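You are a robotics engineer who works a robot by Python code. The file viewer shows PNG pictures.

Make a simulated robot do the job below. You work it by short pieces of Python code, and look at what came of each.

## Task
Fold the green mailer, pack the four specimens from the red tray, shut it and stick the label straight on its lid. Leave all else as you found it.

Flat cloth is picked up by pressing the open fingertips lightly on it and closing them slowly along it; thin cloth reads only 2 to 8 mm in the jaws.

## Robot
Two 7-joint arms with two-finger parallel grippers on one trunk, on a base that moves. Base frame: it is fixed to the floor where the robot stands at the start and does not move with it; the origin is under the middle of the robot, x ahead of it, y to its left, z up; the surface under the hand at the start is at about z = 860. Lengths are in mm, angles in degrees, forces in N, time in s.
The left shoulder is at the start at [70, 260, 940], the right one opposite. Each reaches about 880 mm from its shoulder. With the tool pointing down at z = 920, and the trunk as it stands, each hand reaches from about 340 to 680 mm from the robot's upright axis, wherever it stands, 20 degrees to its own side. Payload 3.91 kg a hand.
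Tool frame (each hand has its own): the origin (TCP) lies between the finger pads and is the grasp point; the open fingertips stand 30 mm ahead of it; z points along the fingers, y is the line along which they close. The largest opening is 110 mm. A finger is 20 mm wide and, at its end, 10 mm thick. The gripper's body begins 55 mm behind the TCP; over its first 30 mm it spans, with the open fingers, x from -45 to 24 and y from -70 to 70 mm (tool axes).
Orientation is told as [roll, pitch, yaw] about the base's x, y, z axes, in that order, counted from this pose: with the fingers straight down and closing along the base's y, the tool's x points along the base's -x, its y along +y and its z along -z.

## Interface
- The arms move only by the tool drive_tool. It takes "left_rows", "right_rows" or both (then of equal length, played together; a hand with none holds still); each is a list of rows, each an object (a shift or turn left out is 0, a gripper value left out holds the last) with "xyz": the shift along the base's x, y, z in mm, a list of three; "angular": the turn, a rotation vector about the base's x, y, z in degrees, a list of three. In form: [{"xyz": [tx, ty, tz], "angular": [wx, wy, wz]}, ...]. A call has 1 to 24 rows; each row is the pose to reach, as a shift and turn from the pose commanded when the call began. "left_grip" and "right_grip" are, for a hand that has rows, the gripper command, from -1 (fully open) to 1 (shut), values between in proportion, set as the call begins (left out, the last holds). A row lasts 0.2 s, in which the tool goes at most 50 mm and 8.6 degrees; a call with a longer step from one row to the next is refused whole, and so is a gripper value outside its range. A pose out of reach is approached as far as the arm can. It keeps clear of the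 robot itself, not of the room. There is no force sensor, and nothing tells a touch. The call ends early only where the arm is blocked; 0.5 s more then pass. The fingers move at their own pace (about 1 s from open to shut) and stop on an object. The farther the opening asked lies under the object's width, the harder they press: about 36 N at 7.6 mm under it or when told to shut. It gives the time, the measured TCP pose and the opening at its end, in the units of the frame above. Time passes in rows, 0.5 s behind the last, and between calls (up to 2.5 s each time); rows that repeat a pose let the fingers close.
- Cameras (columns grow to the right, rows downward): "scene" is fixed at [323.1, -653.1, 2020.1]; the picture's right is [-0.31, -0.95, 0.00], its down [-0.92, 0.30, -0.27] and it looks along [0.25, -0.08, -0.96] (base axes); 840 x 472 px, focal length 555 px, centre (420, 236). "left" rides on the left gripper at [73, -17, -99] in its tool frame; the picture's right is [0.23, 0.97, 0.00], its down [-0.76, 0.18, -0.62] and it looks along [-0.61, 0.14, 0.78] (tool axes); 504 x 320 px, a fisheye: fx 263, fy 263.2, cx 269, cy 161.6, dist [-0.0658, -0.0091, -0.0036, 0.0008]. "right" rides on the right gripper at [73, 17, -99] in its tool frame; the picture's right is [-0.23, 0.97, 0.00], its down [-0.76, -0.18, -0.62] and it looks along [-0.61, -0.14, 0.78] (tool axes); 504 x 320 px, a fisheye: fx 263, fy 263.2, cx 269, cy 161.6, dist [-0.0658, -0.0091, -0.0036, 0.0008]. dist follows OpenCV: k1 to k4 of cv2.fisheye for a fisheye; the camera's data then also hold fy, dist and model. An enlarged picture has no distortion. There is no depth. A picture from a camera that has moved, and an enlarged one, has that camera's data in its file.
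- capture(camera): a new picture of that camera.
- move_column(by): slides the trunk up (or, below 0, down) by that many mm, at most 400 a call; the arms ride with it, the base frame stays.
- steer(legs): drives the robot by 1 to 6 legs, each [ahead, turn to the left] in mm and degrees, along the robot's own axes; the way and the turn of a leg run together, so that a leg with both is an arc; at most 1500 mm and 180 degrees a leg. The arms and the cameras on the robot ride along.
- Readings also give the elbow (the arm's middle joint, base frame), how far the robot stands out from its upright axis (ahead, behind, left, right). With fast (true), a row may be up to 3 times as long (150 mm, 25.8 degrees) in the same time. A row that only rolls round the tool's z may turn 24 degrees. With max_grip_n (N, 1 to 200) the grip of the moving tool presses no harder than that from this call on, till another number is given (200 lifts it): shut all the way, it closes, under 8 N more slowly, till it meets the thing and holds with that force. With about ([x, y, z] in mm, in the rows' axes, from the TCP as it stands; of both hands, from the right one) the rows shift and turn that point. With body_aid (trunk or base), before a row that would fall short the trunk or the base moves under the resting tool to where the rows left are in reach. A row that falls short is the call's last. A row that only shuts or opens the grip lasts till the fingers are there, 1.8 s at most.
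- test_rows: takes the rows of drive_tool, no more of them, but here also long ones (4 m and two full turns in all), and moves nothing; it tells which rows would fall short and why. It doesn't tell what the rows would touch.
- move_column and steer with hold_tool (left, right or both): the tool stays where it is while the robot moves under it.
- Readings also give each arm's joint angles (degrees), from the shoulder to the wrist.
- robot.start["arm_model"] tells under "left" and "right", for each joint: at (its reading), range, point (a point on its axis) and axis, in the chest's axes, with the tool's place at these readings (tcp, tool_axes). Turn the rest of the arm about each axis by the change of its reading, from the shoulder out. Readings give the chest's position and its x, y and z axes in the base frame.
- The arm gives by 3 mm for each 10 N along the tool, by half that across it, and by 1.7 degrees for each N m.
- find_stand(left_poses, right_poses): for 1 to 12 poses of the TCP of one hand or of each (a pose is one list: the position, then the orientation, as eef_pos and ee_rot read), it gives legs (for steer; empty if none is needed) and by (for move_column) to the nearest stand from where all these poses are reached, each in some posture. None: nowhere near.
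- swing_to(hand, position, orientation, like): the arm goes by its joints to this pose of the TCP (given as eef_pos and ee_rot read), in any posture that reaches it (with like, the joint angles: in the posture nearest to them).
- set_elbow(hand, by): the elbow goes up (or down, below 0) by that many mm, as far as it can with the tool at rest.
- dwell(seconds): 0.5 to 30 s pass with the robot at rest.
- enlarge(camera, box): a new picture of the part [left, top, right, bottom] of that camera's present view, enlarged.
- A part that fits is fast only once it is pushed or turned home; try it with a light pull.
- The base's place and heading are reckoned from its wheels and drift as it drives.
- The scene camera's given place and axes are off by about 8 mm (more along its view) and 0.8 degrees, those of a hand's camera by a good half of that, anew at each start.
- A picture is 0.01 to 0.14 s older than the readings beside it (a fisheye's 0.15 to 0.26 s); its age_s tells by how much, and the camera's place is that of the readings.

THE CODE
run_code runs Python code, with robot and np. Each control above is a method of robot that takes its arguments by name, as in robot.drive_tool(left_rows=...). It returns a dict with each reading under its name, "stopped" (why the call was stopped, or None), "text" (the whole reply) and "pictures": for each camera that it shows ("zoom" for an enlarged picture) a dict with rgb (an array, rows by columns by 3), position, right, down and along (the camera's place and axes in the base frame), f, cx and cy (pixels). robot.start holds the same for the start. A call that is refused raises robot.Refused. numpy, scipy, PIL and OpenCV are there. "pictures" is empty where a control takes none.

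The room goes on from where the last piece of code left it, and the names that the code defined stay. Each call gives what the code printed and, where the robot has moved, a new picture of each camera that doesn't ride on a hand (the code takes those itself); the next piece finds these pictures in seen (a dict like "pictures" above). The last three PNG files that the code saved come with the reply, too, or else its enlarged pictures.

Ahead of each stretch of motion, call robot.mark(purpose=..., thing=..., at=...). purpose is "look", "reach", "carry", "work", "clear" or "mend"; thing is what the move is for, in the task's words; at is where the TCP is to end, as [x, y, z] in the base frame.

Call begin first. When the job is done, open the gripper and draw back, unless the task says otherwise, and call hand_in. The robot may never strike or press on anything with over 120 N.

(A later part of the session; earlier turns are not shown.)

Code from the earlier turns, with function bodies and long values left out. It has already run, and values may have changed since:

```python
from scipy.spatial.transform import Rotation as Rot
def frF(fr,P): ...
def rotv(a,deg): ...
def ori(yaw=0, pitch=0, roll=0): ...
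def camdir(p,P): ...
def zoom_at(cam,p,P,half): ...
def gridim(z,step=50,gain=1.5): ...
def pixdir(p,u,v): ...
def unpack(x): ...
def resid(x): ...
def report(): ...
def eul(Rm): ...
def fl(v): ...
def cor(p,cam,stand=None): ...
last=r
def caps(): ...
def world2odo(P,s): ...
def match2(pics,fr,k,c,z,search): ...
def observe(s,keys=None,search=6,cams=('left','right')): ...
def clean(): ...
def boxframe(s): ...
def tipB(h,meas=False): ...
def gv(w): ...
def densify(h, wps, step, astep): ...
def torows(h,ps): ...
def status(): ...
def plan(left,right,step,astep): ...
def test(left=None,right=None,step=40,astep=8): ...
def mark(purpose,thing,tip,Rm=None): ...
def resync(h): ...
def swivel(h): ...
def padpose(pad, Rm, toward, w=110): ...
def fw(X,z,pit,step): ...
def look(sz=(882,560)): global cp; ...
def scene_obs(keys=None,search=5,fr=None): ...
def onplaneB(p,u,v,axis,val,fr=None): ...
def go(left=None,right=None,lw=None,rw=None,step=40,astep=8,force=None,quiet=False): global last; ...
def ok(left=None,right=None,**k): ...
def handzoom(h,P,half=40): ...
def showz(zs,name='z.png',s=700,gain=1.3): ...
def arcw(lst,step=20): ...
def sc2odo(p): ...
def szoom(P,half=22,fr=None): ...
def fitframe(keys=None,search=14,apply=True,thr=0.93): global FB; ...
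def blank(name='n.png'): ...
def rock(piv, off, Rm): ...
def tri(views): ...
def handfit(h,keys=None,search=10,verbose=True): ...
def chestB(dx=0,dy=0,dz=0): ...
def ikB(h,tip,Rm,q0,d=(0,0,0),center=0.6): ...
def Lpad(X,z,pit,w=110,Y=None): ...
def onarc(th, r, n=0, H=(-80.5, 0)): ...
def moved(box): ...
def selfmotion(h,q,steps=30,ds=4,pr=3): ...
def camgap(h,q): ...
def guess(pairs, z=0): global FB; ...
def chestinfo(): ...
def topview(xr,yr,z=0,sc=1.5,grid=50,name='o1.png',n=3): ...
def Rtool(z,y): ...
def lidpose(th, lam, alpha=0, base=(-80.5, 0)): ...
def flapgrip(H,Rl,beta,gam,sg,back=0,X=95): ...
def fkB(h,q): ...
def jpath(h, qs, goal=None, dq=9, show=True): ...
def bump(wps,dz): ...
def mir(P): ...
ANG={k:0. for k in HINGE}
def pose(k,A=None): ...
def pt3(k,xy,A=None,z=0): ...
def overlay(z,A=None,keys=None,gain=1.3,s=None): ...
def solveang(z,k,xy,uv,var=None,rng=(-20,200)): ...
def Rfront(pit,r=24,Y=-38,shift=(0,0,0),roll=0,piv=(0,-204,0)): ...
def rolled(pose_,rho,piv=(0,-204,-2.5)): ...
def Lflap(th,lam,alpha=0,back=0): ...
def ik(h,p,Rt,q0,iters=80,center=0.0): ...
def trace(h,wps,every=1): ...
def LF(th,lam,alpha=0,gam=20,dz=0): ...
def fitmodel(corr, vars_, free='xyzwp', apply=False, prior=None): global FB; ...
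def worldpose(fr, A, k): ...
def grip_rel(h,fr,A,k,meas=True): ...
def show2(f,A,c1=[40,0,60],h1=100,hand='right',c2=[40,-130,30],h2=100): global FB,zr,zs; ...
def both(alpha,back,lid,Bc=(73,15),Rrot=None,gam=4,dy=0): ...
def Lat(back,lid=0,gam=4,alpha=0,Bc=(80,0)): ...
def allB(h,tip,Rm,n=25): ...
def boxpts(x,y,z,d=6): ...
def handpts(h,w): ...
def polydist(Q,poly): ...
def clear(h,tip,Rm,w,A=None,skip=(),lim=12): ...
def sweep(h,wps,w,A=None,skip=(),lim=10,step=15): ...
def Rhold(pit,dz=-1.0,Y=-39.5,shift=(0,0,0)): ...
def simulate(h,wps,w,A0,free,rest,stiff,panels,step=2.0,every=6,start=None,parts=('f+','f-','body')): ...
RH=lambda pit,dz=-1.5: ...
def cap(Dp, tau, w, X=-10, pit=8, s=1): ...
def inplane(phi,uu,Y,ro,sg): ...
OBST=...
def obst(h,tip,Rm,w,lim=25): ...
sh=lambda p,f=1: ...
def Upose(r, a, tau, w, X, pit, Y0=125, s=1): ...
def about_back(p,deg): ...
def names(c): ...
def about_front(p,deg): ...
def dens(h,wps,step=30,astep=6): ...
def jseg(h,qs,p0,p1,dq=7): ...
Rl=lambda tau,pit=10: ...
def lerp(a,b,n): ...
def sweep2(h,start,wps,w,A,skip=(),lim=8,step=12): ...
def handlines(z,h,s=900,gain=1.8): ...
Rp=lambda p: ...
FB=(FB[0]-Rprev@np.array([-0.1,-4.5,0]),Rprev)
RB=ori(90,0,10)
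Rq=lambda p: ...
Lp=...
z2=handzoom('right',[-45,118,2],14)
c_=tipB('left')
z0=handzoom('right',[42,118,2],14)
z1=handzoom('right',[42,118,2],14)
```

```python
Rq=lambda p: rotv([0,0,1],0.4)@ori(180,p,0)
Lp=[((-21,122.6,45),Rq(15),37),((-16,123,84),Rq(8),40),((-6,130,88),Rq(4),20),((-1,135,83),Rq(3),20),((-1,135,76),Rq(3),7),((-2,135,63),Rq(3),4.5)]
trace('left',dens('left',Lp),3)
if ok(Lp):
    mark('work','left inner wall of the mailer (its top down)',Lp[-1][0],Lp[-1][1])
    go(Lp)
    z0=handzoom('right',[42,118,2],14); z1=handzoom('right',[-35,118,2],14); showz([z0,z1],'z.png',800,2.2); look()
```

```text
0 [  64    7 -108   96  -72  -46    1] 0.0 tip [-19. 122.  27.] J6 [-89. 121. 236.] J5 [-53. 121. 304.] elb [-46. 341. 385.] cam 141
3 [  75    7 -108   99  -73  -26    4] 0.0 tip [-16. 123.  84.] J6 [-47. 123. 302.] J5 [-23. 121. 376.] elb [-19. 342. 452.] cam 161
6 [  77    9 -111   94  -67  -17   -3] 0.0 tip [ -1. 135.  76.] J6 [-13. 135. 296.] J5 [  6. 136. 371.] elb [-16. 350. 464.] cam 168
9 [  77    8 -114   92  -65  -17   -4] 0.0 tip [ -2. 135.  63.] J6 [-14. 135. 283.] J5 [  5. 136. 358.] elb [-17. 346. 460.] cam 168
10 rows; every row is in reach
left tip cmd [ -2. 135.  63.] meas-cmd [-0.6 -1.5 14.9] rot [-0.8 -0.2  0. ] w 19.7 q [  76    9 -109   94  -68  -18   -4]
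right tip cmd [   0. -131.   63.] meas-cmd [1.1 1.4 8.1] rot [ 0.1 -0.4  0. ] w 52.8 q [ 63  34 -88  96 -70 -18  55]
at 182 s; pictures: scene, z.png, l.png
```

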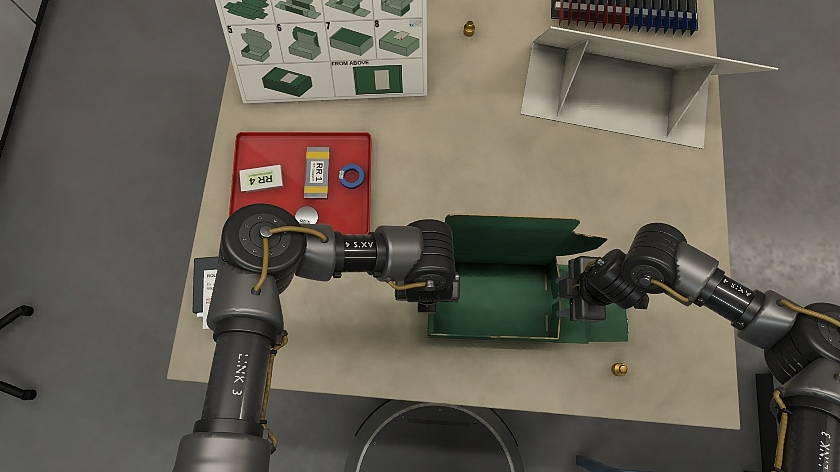

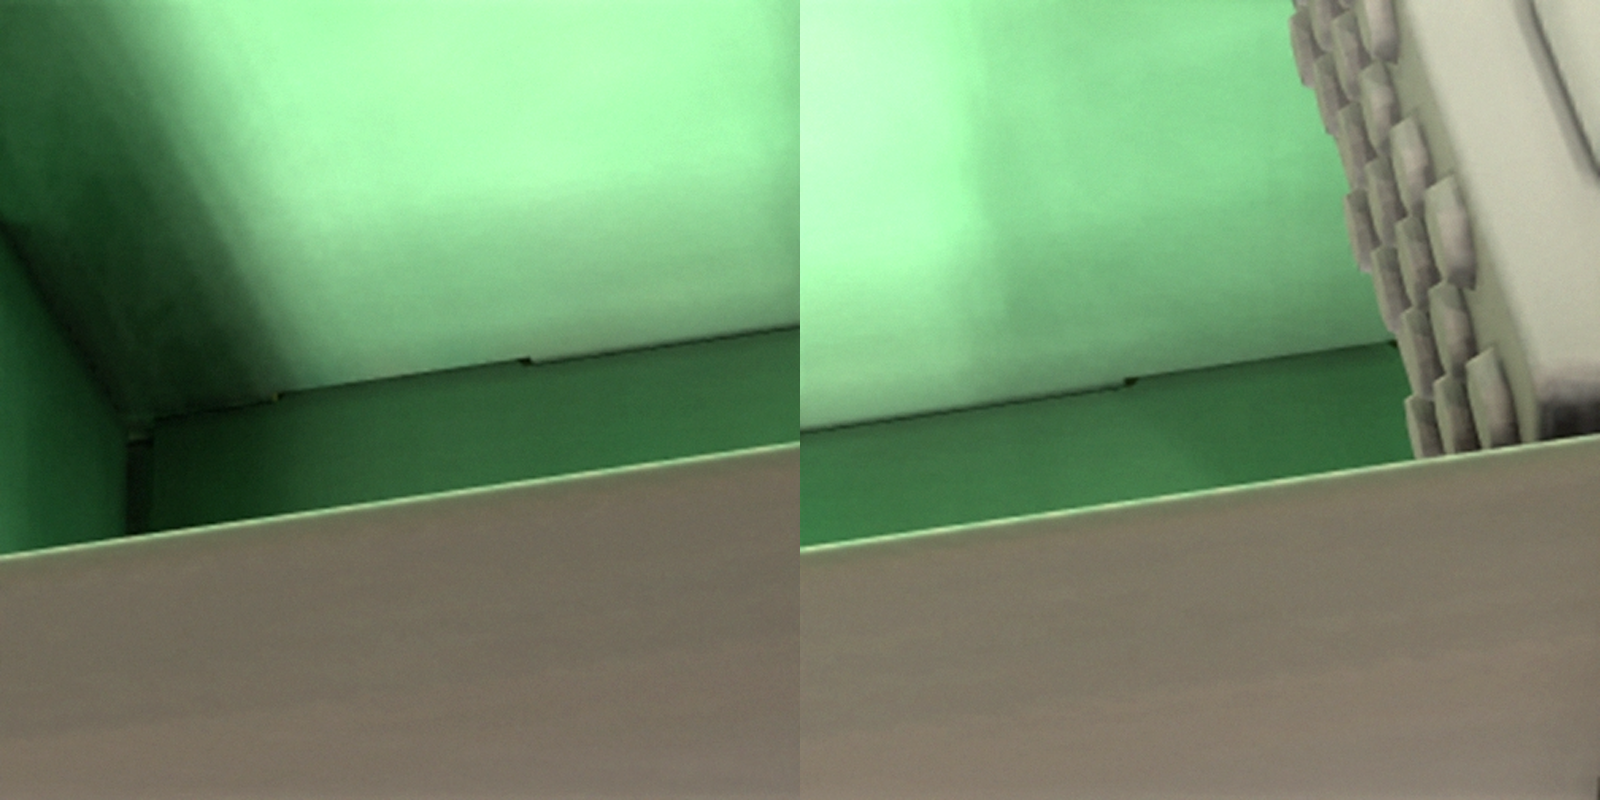

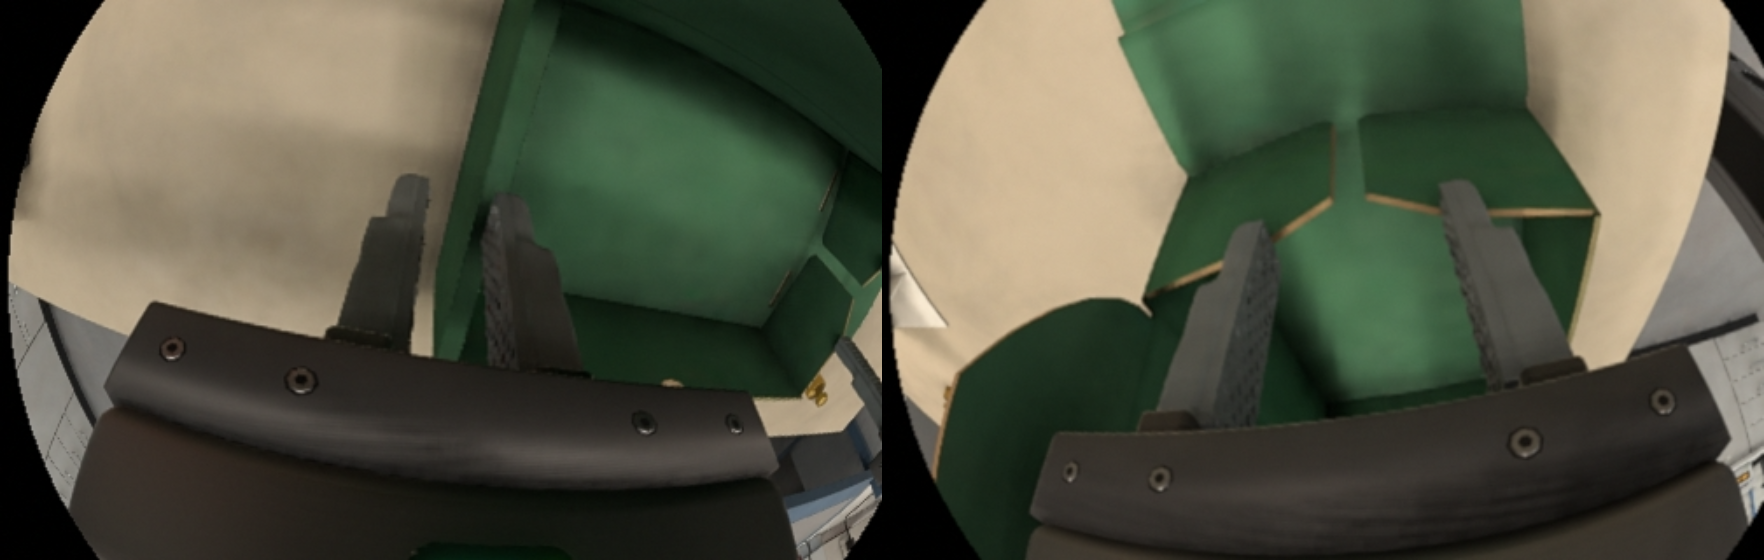

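```python
Lh=(np.array([0,122.6,22.]),Rq(14))
L1=[((-2,134,80),Rq(3),20),((-3,128,88),Rq(5),12),((-6,122.6,84),Rq(8),12),((-4,122.6,55),Rq(12),30),(Lh[0],Lh[1],33)]
RR=lambda tau,pit: ori(180,pit,tau)
R1=[((0,-131,80),RB,18),((0,-145,100),ori(105,4,14),35),((3,-185,108),ori(140,13,26),45),((8,-228,98),ori(175,19,38),45),((10,-236,88),RR(41,20),45)]
SH=np.array([0,70,0.])
def rollL(p,rho,f): 
    Rr=rotv([1,0,0],-rho); piv=np.array([0,127.5,-2.6]); return Rr@(np.array(p[0],float)-piv)+piv+SH*f,Rr@p[1]
L2=[rollL(Lh,r,f) for r,f in ((1.5,.1),(3.5,.4),(5.5,.75),(7.5,.95),(8.5,1),(8.5,1))]
R2=[R1[-1]]*2+[((10,-238,70),RR(42,20)),((10,-237,48),RR(42,20)),((10,-234,28),RR(42,20)),((10,-226,17),RR(42,20))]
sweep2('right',R1[0],R1[1:],30,ANG); sweep2('left',L1[2],L1[3:],20,ANG,skip=('oL','iL','bL','efL','ebL'),lim=14)
trace('right',dens('right',R1+R2,45,8.4),3); trace('left',dens('left',L1+L2),4)
print(len(densify('left',L1,40,8.4)),len(densify('right',R1,40,8.4)))
t=test(L1+L2,R1+R2,astep=8.4)
```

```text
[ -5. 123.  70.] {'cam:dL': 10.7}
   [ -4. 123.  55.] {'cam:dL': 13.9}
   [ -2. 123.  38.] {'cam:dL': 13.7}
   [  0. 123.  22.] {'cam:dL': 13.5}
0 [ 65  34 -89  98 -70 -17  56] 0.0 tip [   0. -131.   80.] J6 [   0. -169.  297.] J5 [  19. -194.  368.] elb [-108. -384.  421.] cam 174
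3 [ 66  44 -92 106 -59 -17  32] 0.0 tip [   1. -153.  102.] J6 [ -24. -213.  312.] J5 [ -13. -247.  381.] elb [-140. -435.  441.] cam 170
6 [ 63  53 -92 109 -46 -15   2] 0.0 tip [   2. -177.  106.] J6 [ -43. -262.  304.] J5 [ -44. -305.  369.] elb [-185. -476.  444.] cam 169
9 [ 59  60 -92 107 -34  -9 -27] 0.0 tip [   5. -202.  104.] J6 [ -56. -309.  286.] J5 [ -71. -355.  347.] elb [-224. -502.  445.] cam 173
12 [ 55  63 -92 102 -23   2 -54] 0.0 tip [   8. -228.   98.] J6 [ -64. -356.  262.] J5 [ -90. -399.  321.] elb [-252. -516.  444.] cam 180
15 [ 52  64 -92  99 -19   6 -60] 0.0 tip [  10. -236.   88.] J6 [ -65. -372.  244.] J5 [ -96. -412.  303.] elb [-257. -516.  437.] cam 181
18 [ 46  58 -92  88 -14  11 -64] 0.0 tip [  10. -234.   28.] J6 [ -65. -372.  182.] J5 [ -97. -409.  242.] elb [-248. -495.  399.] cam 182
19 [ 45  56 -92  87 -13  10 -65] 0.0 tip [  10. -226.   17.] J6 [ -65. -364.  171.] J5 [ -97. -401.  231.] elb [-245. -488.  390.] cam 182
0 [  77    9 -110   94  -68  -17   -3] 0.0 tip [ -2. 134.  80.] J6 [-14. 134. 300.] J5 [  5. 135. 375.] elb [-19. 350. 465.] cam 168
4 [  73    5 -117   93  -63  -31    0] 0.0 tip [ -2. 123.  39.] J6 [-51. 122. 253.] J5 [-28. 122. 327.] elb [-26. 329. 437.] cam 156
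8 [  70   18 -116   99  -51  -36  -13] 0.0 tip [  0. 178.  22.] J6 [-53. 198. 235.] J5 [-25. 215. 305.] elb [-42. 417. 422.] cam 151
11 [  68   25 -113  101  -47  -36  -20] 0.0 tip [  0. 196.  22.] J6 [-53. 227. 234.] J5 [-26. 254. 302.] elb [-57. 456. 415.] cam 150
6 14
20 rows; every row is in reach
at 182 s; pictures: scene
```

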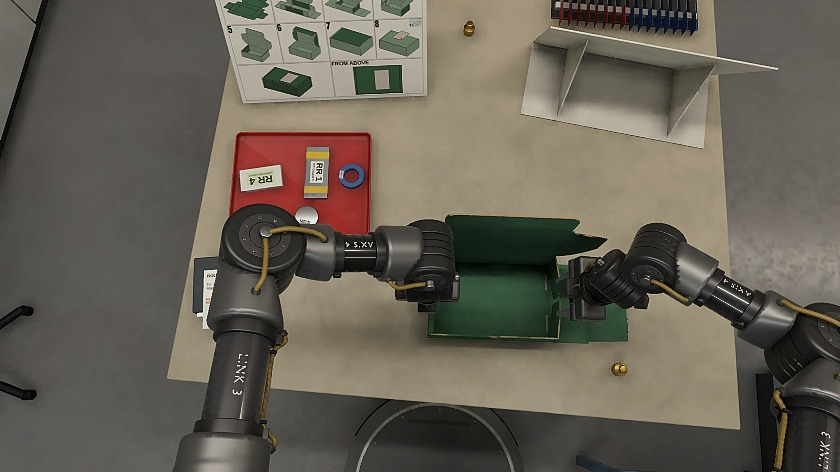

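```python
Rd=dens('right',R1,40,8.4); print(len(Rd))
mark('reach','left wall of the mailer (to hold it)',Lh[0],Lh[1])
okk=go(L1,Rd[:6],rw=0,astep=8.5,quiet=True)
z0=handzoom('left',[40,118,30],80)
okk=okk and go([Lh,Lh],Rd[6:8],lw=0,astep=8.5,quiet=True); print(last['left_width'])
mark('reach','right side wall of the mailer',R2[-1][0],R2[-1][1])
okk=okk and go([Lh]+L2,Rd[8:]+R2[2:],astep=8.5)
Rr_=rotv([1,0,0],-8.5); piv=np.array([0,127.5,-2.6]); FBr=(frF(FB,Rr_@(-piv)+piv+SH),FB[1]@Rr_)
ANG.update(front=86,back=86,efR=81,ebR=80)
show2(FBr,ANG,[0,-150,0],60,'right',[0,-240,10],120)
```

```text
14
9.3
left tip cmd [ -0.  196.3  22.5] meas-cmd [-0.3 -1.2 -0.5] rot [ 0.2 -0.2  0.2] w 9.3 q [  70   24 -117  102  -46  -36  -17]
right tip cmd [  10. -226.   17.] meas-cmd [-0.5  0.4  1.5] rot [ 0.1 -0.2 -0.1] w 0.0 q [ 42  57 -89  88 -15  10 -66]
at 188 s; pictures: scene, z.png
```

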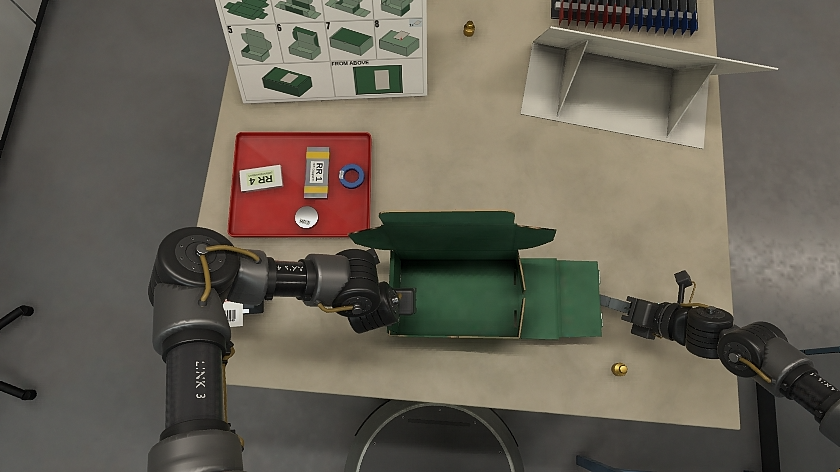

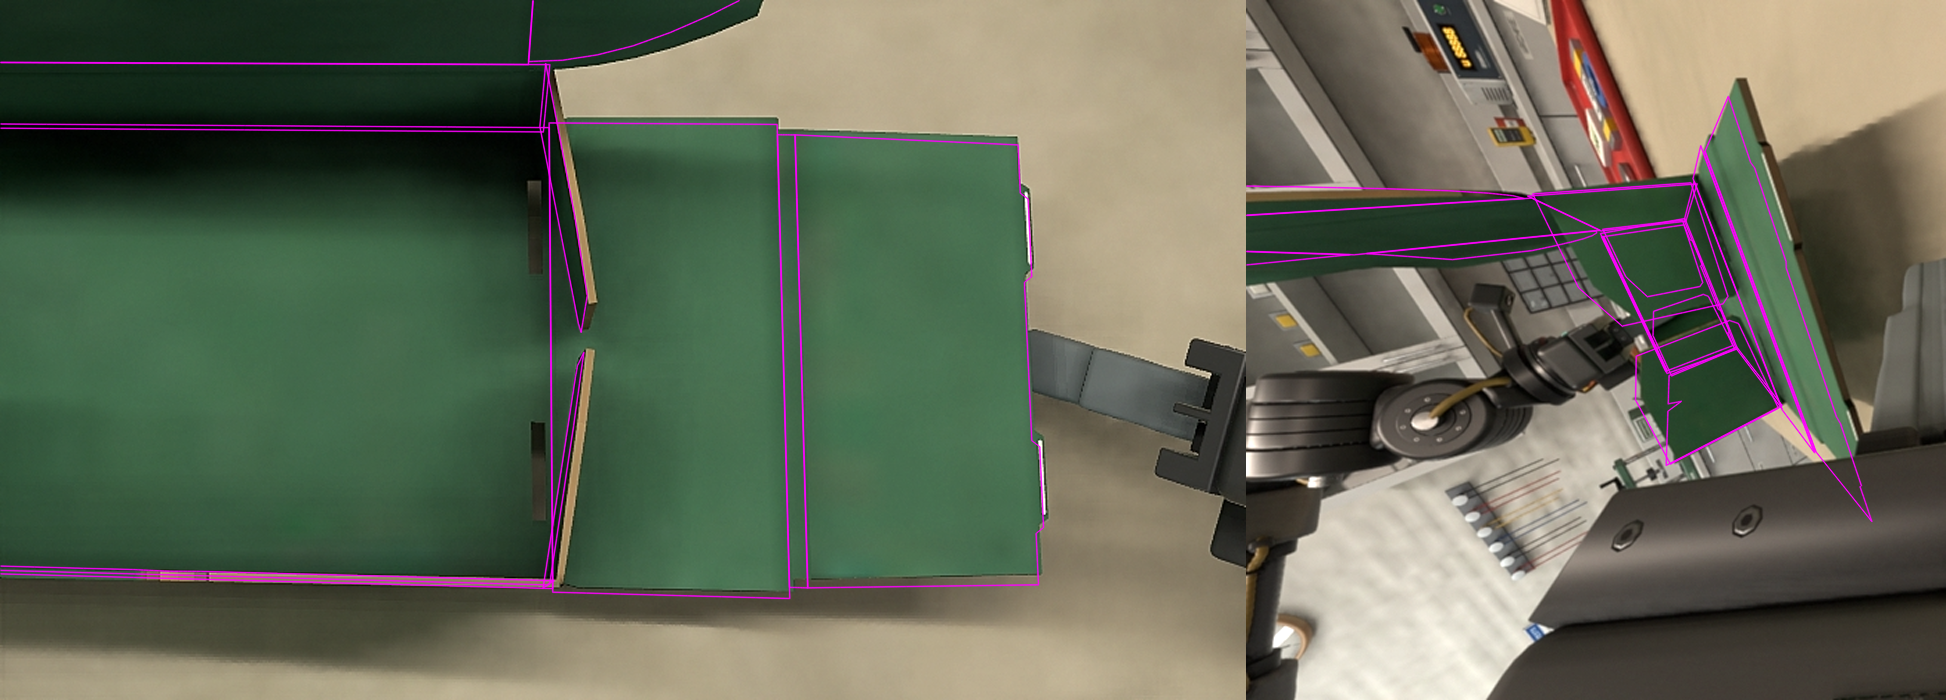

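```python
FB=(frF(FB,SH+[1.5,0,0]),FB[1]); FB_flat=FB
for k in OBST: OBST[k]=tuple(list(np.array(v)-SH) for v in OBST[k])
Lh=(Lh[0]-[1.5,0,0],Lh[1]); SH=np.zeros(3)
R3=[((10,-282,13),RR(42,20),20),((11,-264,13),RR(42,20),18)]+[Upose(r,a,t,0,X,20,s=-1) for r,a,t,X in ((133,15,42,12),(132,22,42,13),(131,29,43,15),(129,36,44,17),(127,43,45,18))]
L3=[tipB('left')]*2+[rollL(Lh,r,0) for r in (7,4.5,2,0)]+[(rollL(Lh,-0.5,0)[0]+[0,0,-3],rollL(Lh,-0.5,0)[1])]
print([np.round(w_[0]) for w_ in R3]); print(len(densify('left',L3,40,8)),len(densify('right',R3,40,8)))
if ok(L3,R3):
    mark('work','right side wall of the mailer',R3[-1][0],R3[-1][1])
    go(L3,R3)
    ANG.update(front=87,back=87,oR=36,bR=9,iR=9,efR=83,ebR=83)
    show2(FB,ANG,[0,-120,30],60,'right',[0,-170,50],140)
```

```text
[array([  10, -282,   13]), array([  11, -264,   13]), array([  12., -261.,   26.]), array([  13., -255.,   41.]), array([  15., -247.,   55.]), array([  17., -237.,   68.]), array([  18., -225.,   78.])]
7 8
8 rows; every row is in reach
left tip cmd [ -1.5 122.4  19. ] meas-cmd [-1.  -1.4  2.4] rot [-0.4 -0.1  0.3] w 9.3 q [  71   16 -117   99  -58  -37   -7]
right tip cmd [  18.  -225.    78.2] meas-cmd [-1.6  1.   1.4] rot [-0.2  0.  -0.1] w 0.0 q [ 47  56 -88 100 -18  -1 -58]
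at 190 s; pictures: scene, z.png
```

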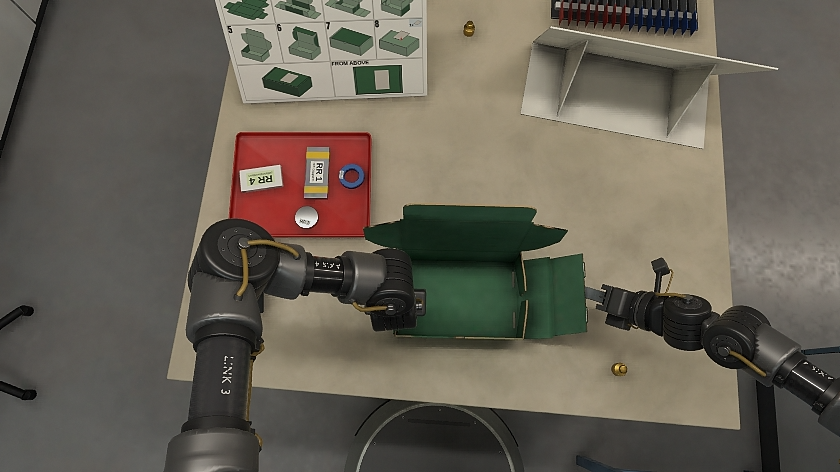

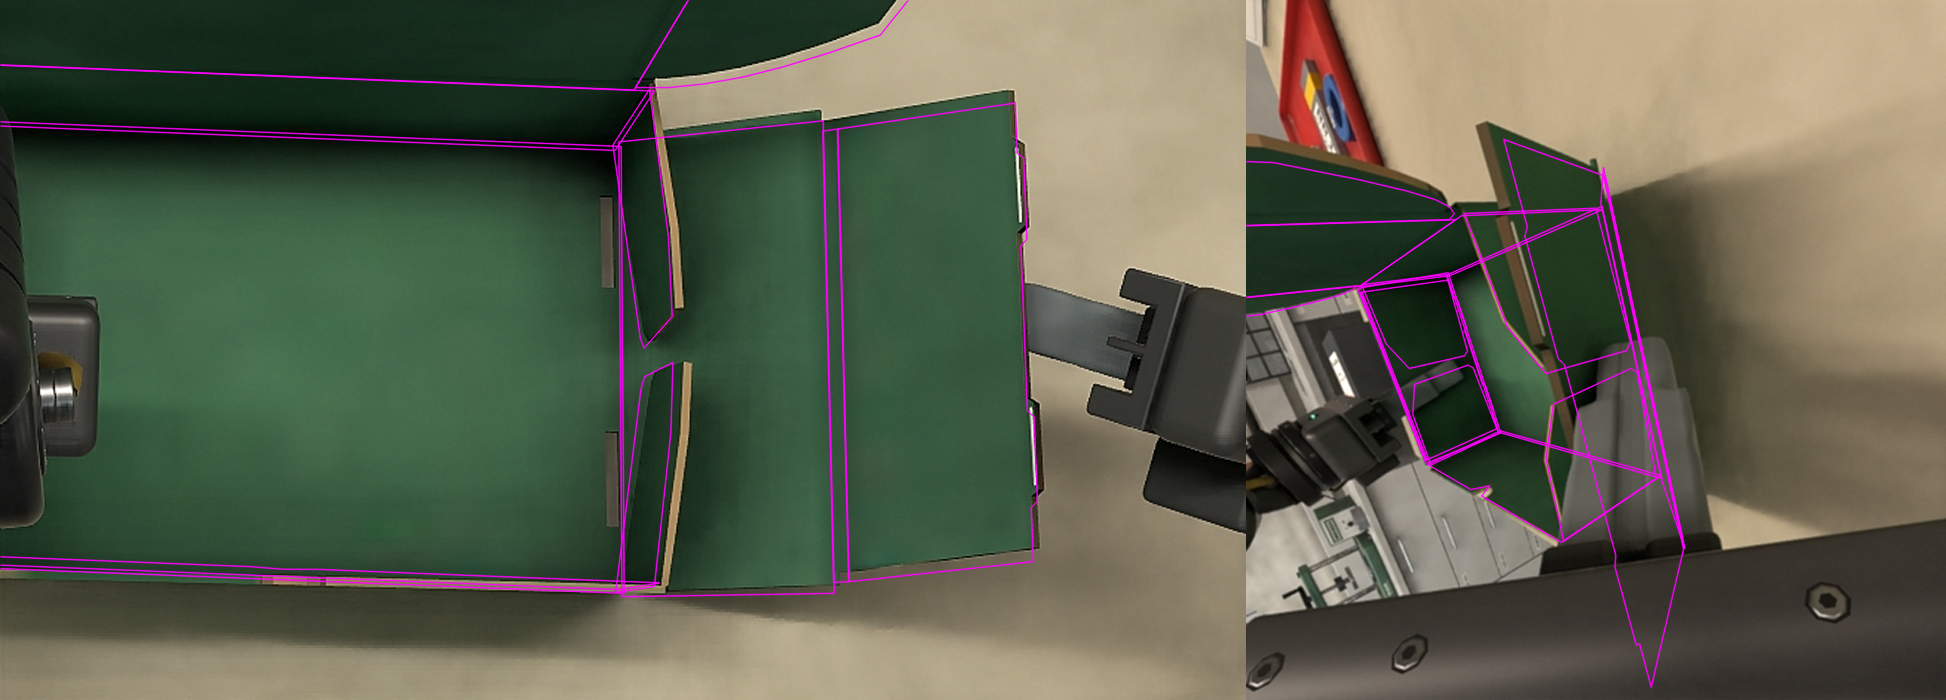

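```python
zchk=handzoom('right',[0,118,3],28)
Xr=20
R4=[Upose(r,a,t,ww,Xr,20,s=-1) for r,a,t,ww in ((122,50,45,0),(117,57,44,16),(113,64,44,34),(110,72,43,40),(107,80,42,40),(105,87,41,40),(104,93,40,40))]
R4+=[((Xr,-134,87),RR(40,20),10),((Xr,-124,86),RR(40,20),10),((Xr,-116.5,82),RR(40,20),9),((Xr,-113.5,76),RR(39,20),7)]
sweep2('right',tipB('right'),R4,40,ANG,skip=('oR','bR','iR'),lim=8)
if ok(None,R4):
    mark('work','right side wall of the mailer',R4[-1][0],R4[-1][1])
    go(None,R4,rw=40)
    ANG.update(front=86,back=86,oR=90,bR=39,iR=39,efR=90,ebR=90)
    show2(FB,ANG,[0,-60,50],55,'right',[10,-100,60],150); showz([zchk],'s.png',600,2.2)
```

```text
[  20. -116.   82.] {'f+:ebR': 1.2}
   [  20. -114.   76.] {'f+:ebR': 0.0}
12 rows; every row is in reach
left tip cmd [ -1.5 122.4  19. ] meas-cmd [-1.9 -0.9  3.3] rot [-0.   0.1  0.2] w 9.3 q [  71   16 -117   99  -59  -37   -7]
right tip cmd [  20.  -113.5   76. ] meas-cmd [1.1 0.4 2.7] rot [ 0.3 -0.4 -0. ] w 39.9 q [ 49  42 -88 105 -24 -21 -52]
at 193 s; pictures: scene, z.png, s.png
```

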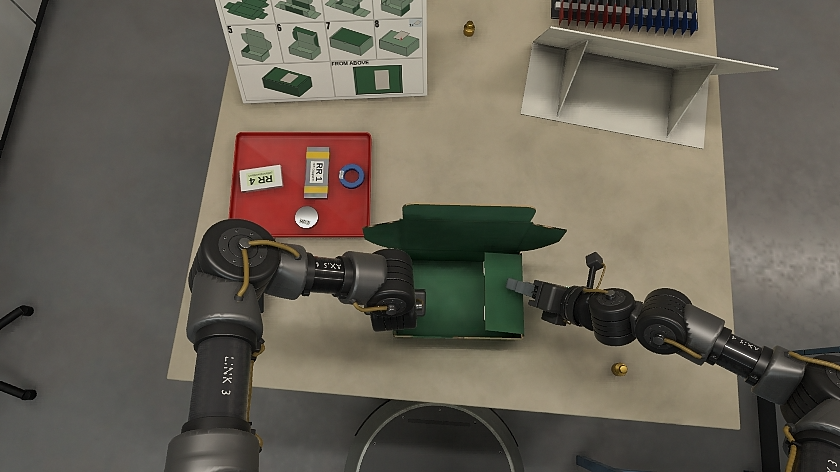

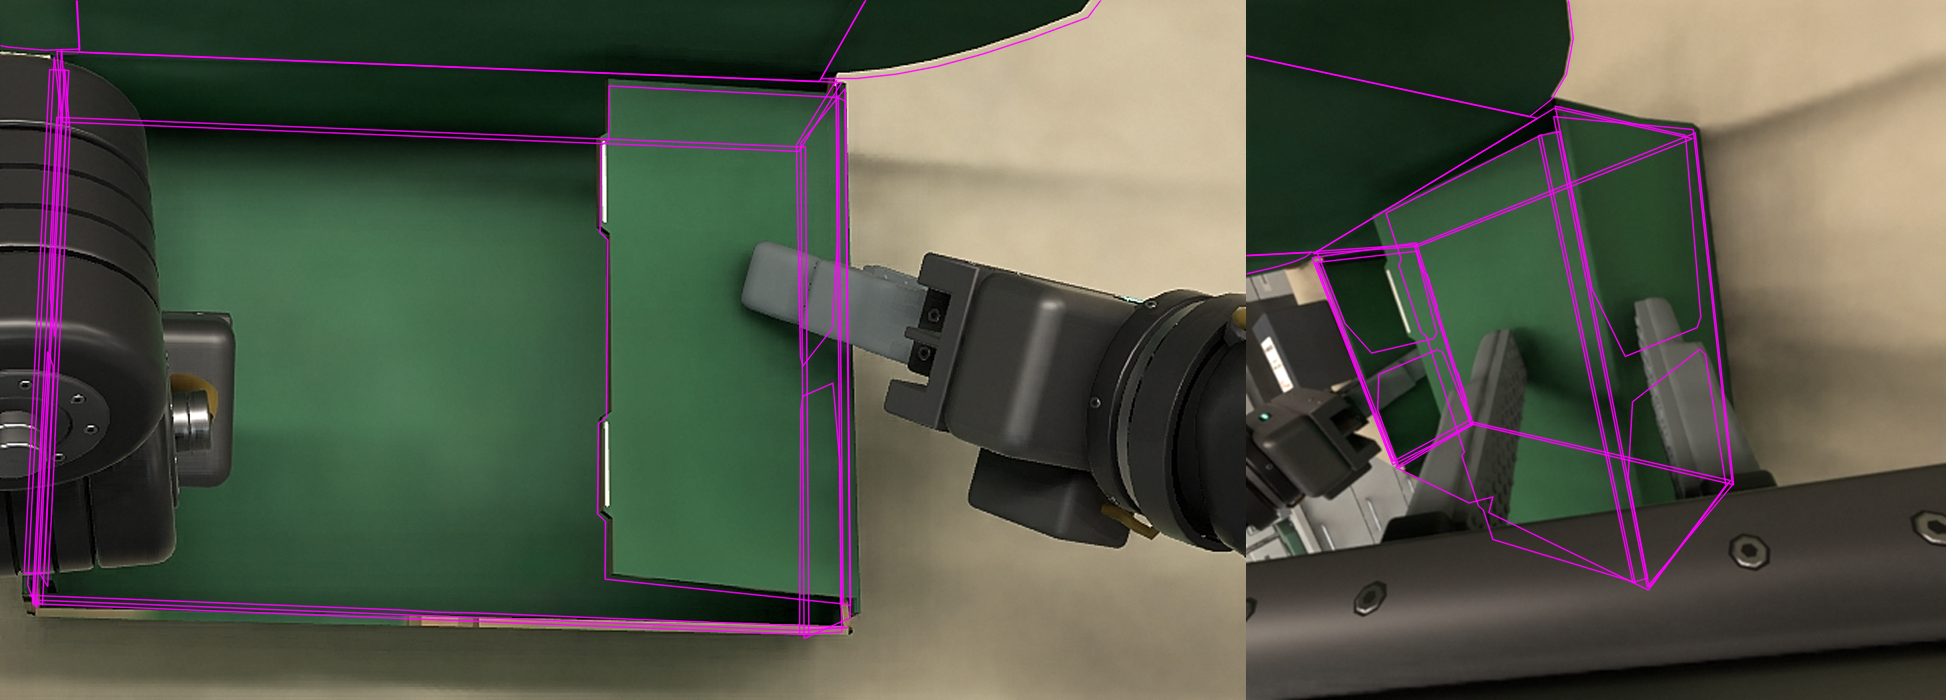

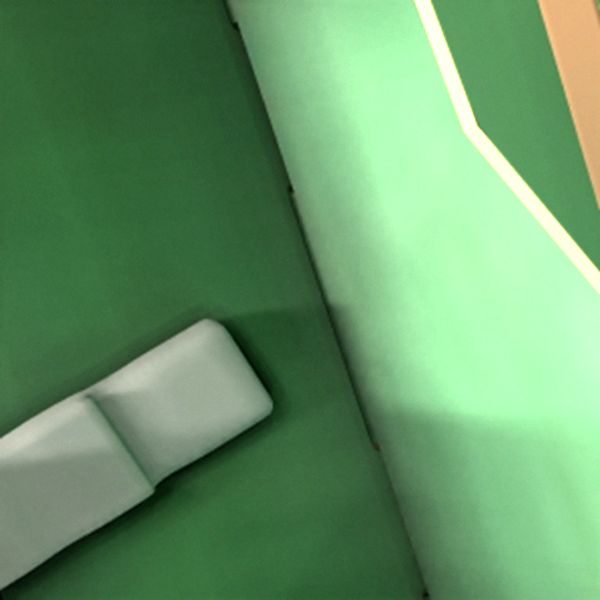

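```python
P1=(np.array([Xr,-113.3,61.]),RR(22,20)); P2=(np.array([Xr,-115,56.]),RR(10,20)); P3=(np.array([Xr,-116,46.]),RR(2,20)); P4=(np.array([Xr,-116.3,15.]),RR(0,20))
c_=tipB('right'); fa=lerp(c_,P1,4); fb=lerp(P1,P2,3)+lerp(P2,P3,3)+lerp(P3,(P3[0]+[0,0,-8],P4[1]),2)+lerp((P3[0]+[0,0,-8],P4[1]),P4,3)
trace('right',fa+fb,4); print(clear('right',P4[0],P4[1],25,ANG,skip=('oR','bR','iR','efR','ebR'),lim=25))
if ok(None,fa+fb):
    mark('work','right inner wall of the mailer',P4[0],P4[1])
    go(None,fa,rw=31.5)
    m_=tipB('right',True)[0]-tipB('right')[0]
    if m_[2]<8: go(None,fb,rw=25)
    ANG.update(bR=83,iR=83)
    show2(FB,ANG,[0,-60,50],55,'right',[10,-110,50],150); look()
```

```text
0 [ 51  40 -88 105 -28 -25 -50] 0.0 tip [  20. -113.   72.] J6 [ -55. -231.  242.] J5 [ -59. -294.  288.] elb [-169. -487.  363.] cam 164
4 [ 56  32 -91 104 -46 -41 -38] 0.0 tip [  20. -114.   59.] J6 [ -55. -178.  256.] J5 [ -38. -229.  312.] elb [-125. -438.  370.] cam 148
8 [ 60  22 -95 100 -64 -47 -24] 0.0 tip [  20. -116.   49.] J6 [ -55. -132.  255.] J5 [ -25. -161.  321.] elb [ -90. -378.  377.] cam 140
12 [  62   17 -100   95  -65  -47  -21] 0.0 tip [  20. -116.   30.] J6 [ -55. -116.  237.] J5 [ -23. -136.  305.] elb [ -80. -351.  378.] cam 139
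14 [  61   17 -102   93  -61  -47  -24] 0.0 tip [  20. -116.   15.] J6 [ -55. -116.  222.] J5 [ -24. -140.  289.] elb [ -83. -350.  372.] cam 139
{'f+:table': np.float64(14.2), 'f+:floor': 12.2, 'f-:table': np.float64(14.2), 'f-:floor': 11.6, 'cam:lid': 21.1, 'cam:dR': 21.1}
15 rows; every row is in reach
left tip cmd [ -1.5 122.4  19. ] meas-cmd [-2.  -0.7  3.3] rot [-0.   0.1  0.3] w 9.3 q [  71   16 -117   99  -59  -36   -6]
right tip cmd [  20.  -113.3   61. ] meas-cmd [-0.1  1.9  5.9] rot [ 0.2 -0.4 -0.3] w 31.7 q [ 56  34 -92 106 -40 -38 -41]
left tip cmd [ -1.5 122.4  19. ] meas-cmd [-1.9 -1.   3.3] rot [-0.1  0.1  0.2] w 9.3 q [  71   16 -117   99  -59  -37   -6]
right tip cmd [  20.  -116.3   15. ] meas-cmd [0.7 3.8 2.5] rot [ 0.5 -0.4  0.3] w 26.3 q [ 59  18 -98  94 -63 -49 -26]
at 197 s; pictures: scene, z.png, l.png
```

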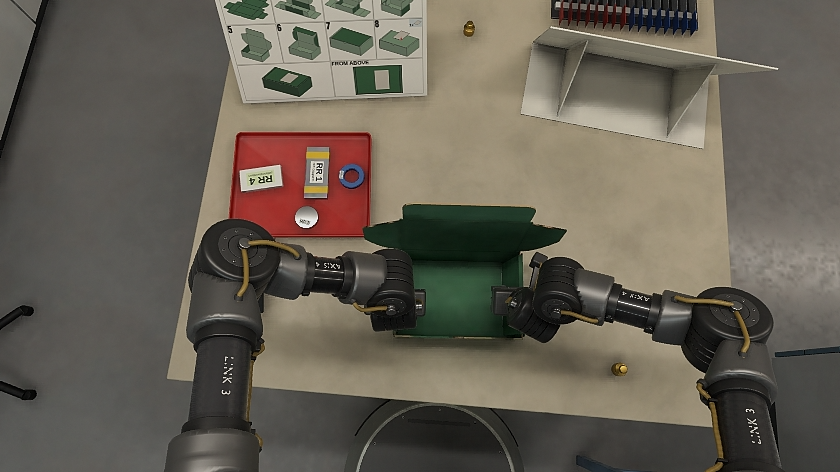

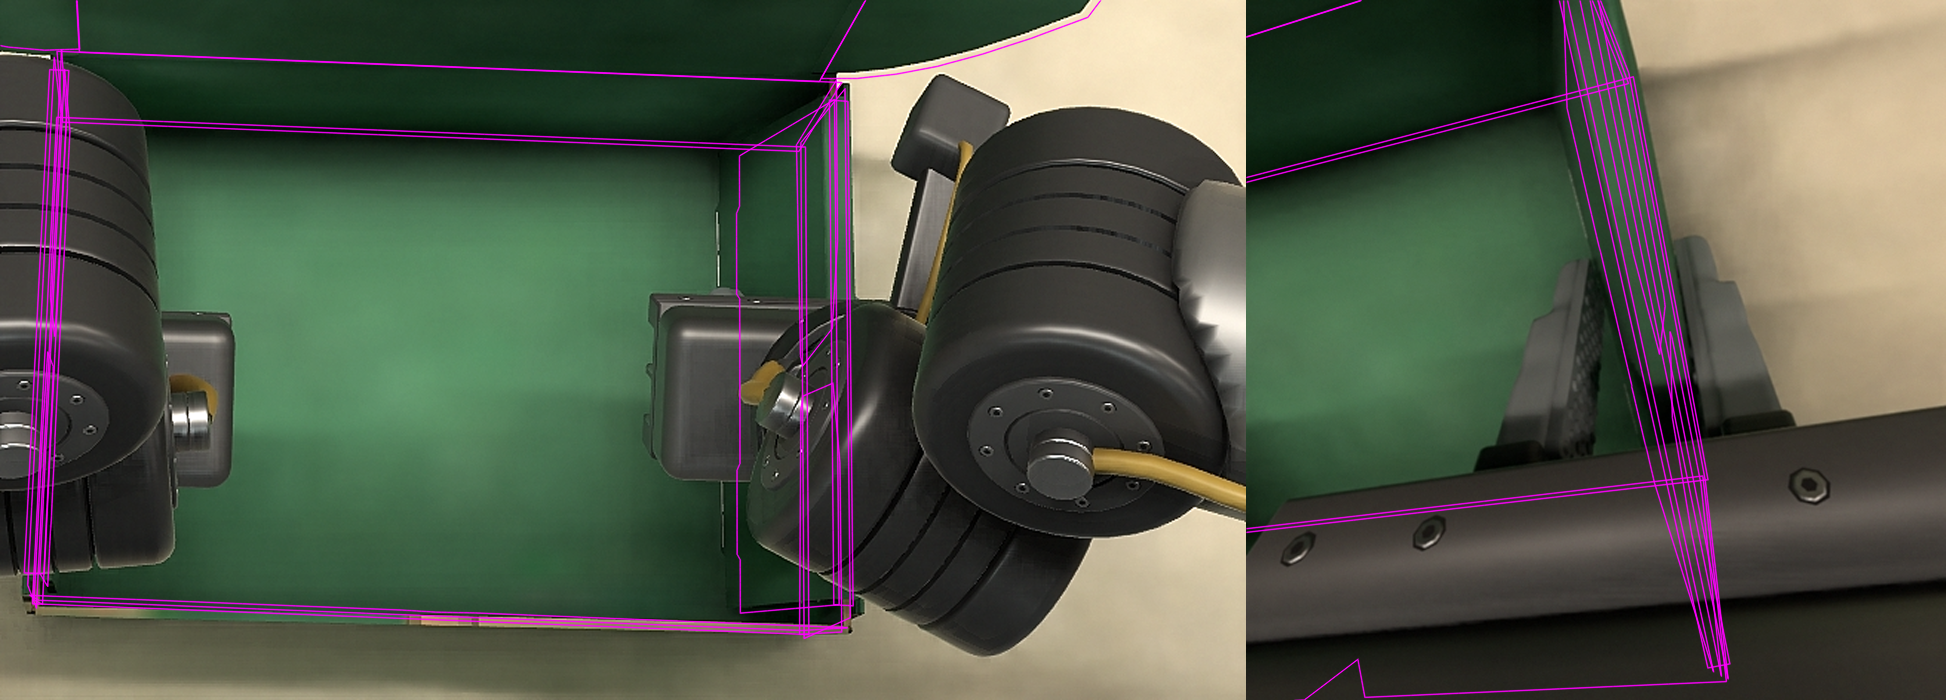

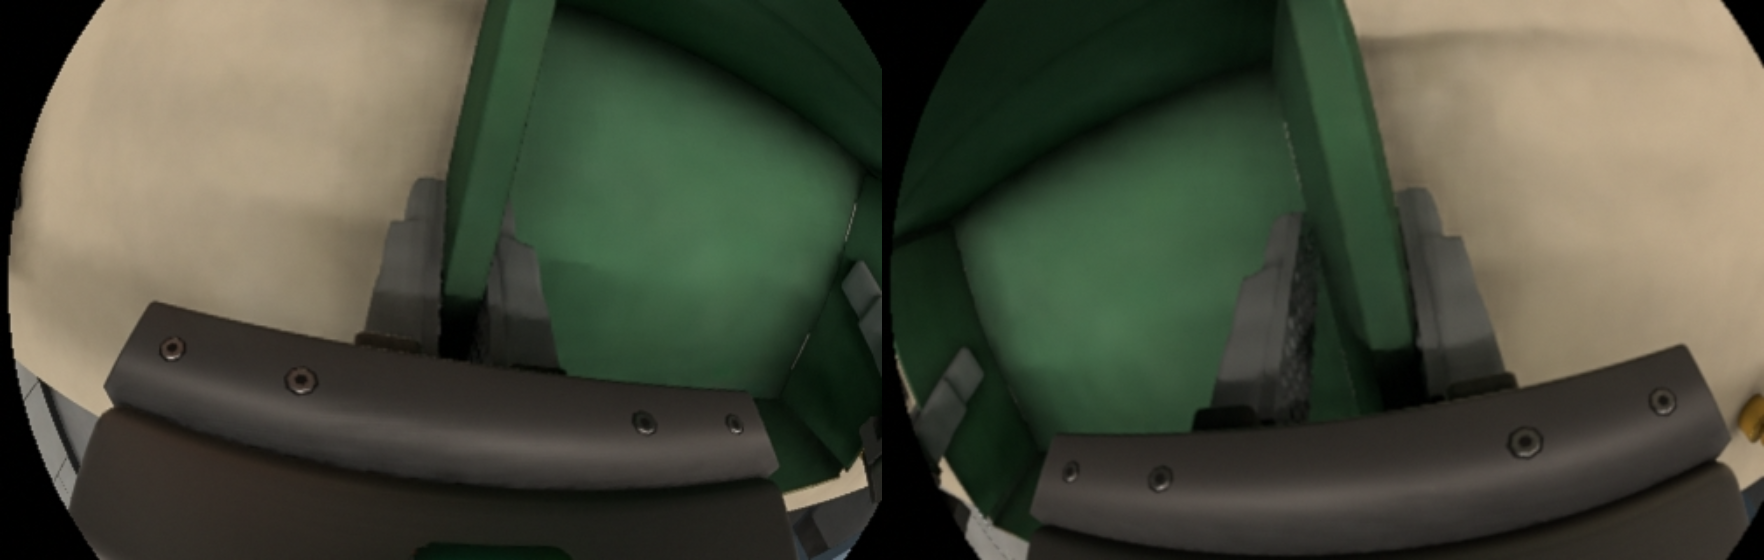

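```python
Rp1=[((20.5,-118.5,15),RR(0,20.5)),((21,-121.5,14),RR(0,21.5)),((22,-122.5,13),RR(0,22.5)),((22.5,-122.5,11),RR(0,23))]
mark('work','right inner wall of the mailer (tabs into their slots)',(23,-122.5,-5),RR(0,24))
go(None,Rp1+[((23,-122.5,5),RR(0,23.5)),((23,-122.5,-1),RR(0,24)),((23,-122.5,-6),RR(0,24))],rw=0,force=14)
z0=handzoom('left',[42,-118,2],16); z1=handzoom('left',[-42,-118,2],16); showz([z0,z1],'z.png',800,2.2); showz([szoom([0,-115,20],38)],'s.png',700,2.0)
```

```text
left tip cmd [ -1.5 122.4  19. ] meas-cmd [-2.  -1.4  3.4] rot [-0.3 -0.2  0.3] w 9.3 q [  71   16 -117   98  -59  -36   -7]
right tip cmd [  23.  -122.5   -6. ] meas-cmd [-2.2  7.7 18.5] rot [1.3 0.6 0.4] w 25.4 q [  58   19 -100   94  -56  -52  -30]
at 199 s; pictures: scene, z.png, s.png
```

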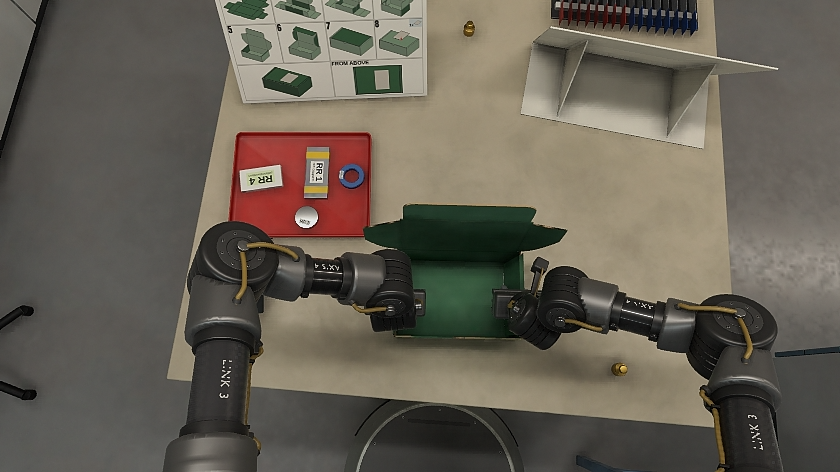

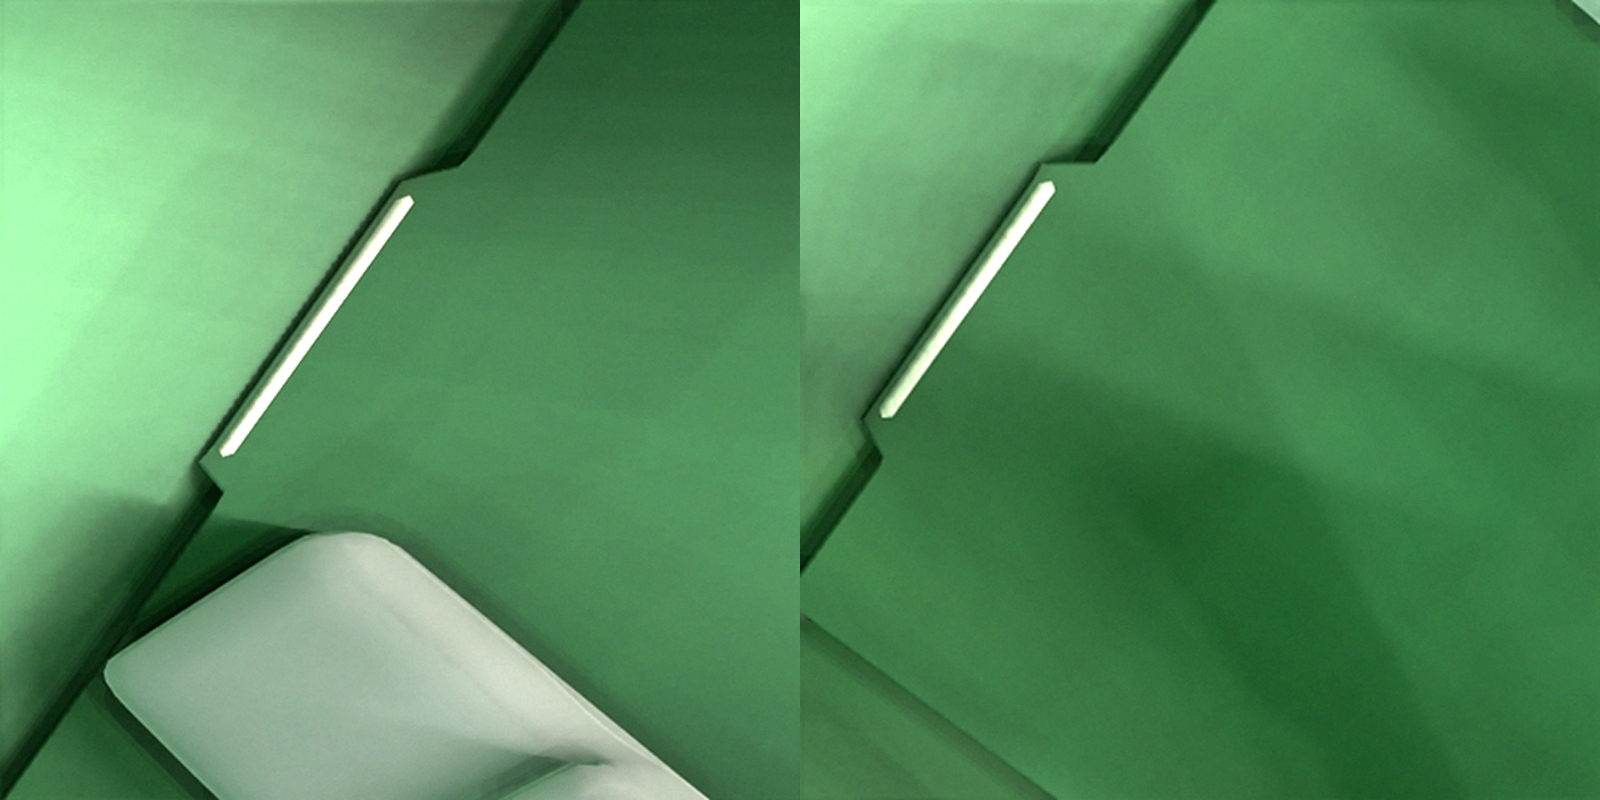

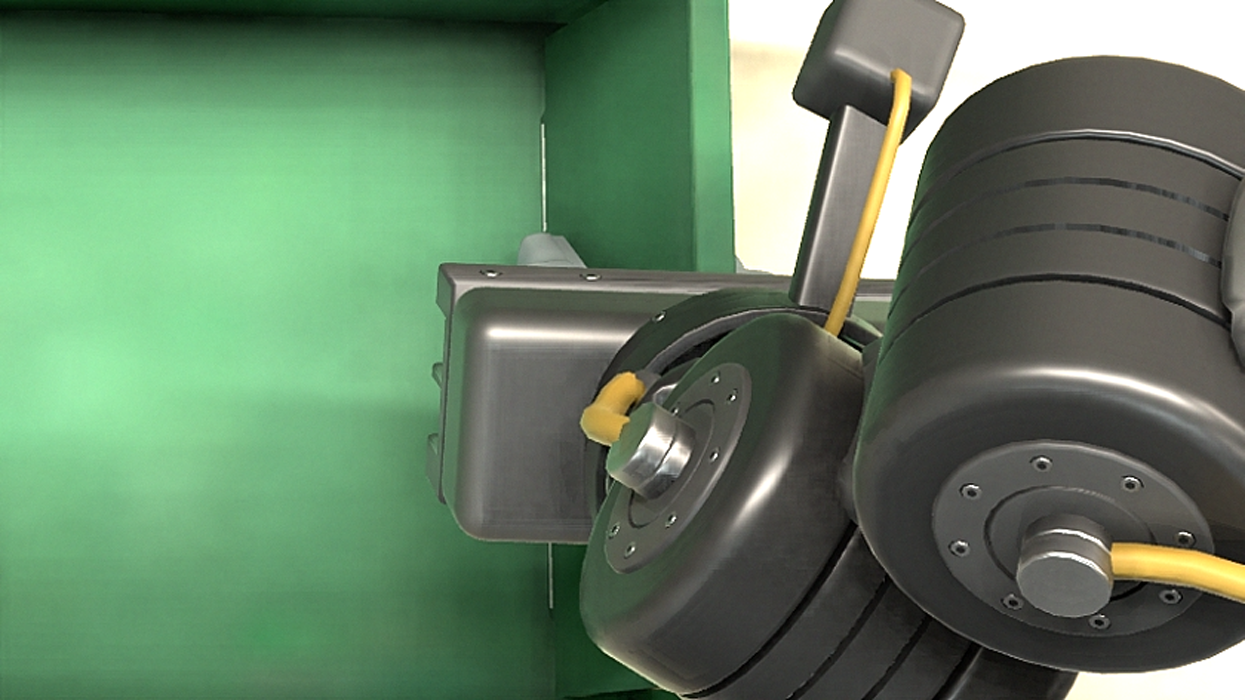

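```python
mark('mend','right inner wall of the mailer (tabs into their slots)',(21,-122.5,12),RR(0,18))
go(None,[((22,-118,5),RR(0,23)),((21.3,-116,10),RR(0,20.5)),((21,-116,11),RR(0,18))],rw=28.5,force=200)
go(None,[((21,-118.5,12),RR(0,18)),((21,-121.5,12.5),RR(0,18)),((21,-122.5,12),RR(0,18))],rw=0)
z0=handzoom('left',[42,-118,2],16); z1=handzoom('left',[-42,-118,2],16); showz([z0,z1],'z.png',800,2.2); showz([szoom([0,-115,20],38)],'s.png',700,2.0)
```

```text
left tip cmd [ -1.5 122.4  19. ] meas-cmd [-1.5 -0.2  2.8] rot [-0.1 -0.1  0.3] w 9.3 q [  71   16 -117   99  -59  -37   -6]
right tip cmd [  21. -116.   11.] meas-cmd [-0.2  1.6  1.4] rot [ 0.  -0.1  0.4] w 28.2 q [ 59  17 -97  91 -64 -46 -27]
left tip cmd [ -1.5 122.4  19. ] meas-cmd [-2.8  0.7  2.9] rot [ 0.1 -0.1  0.2] w 9.3 q [  71   16 -117   99  -59  -37   -6]
right tip cmd [  21.  -122.5   12. ] meas-cmd [ 0.6 -0.2  0.9] rot [ 0.1 -0.2  0.5] w 8.8 q [ 59  18 -97  92 -63 -46 -28]
at 202 s; pictures: scene, z.png, s.png
```

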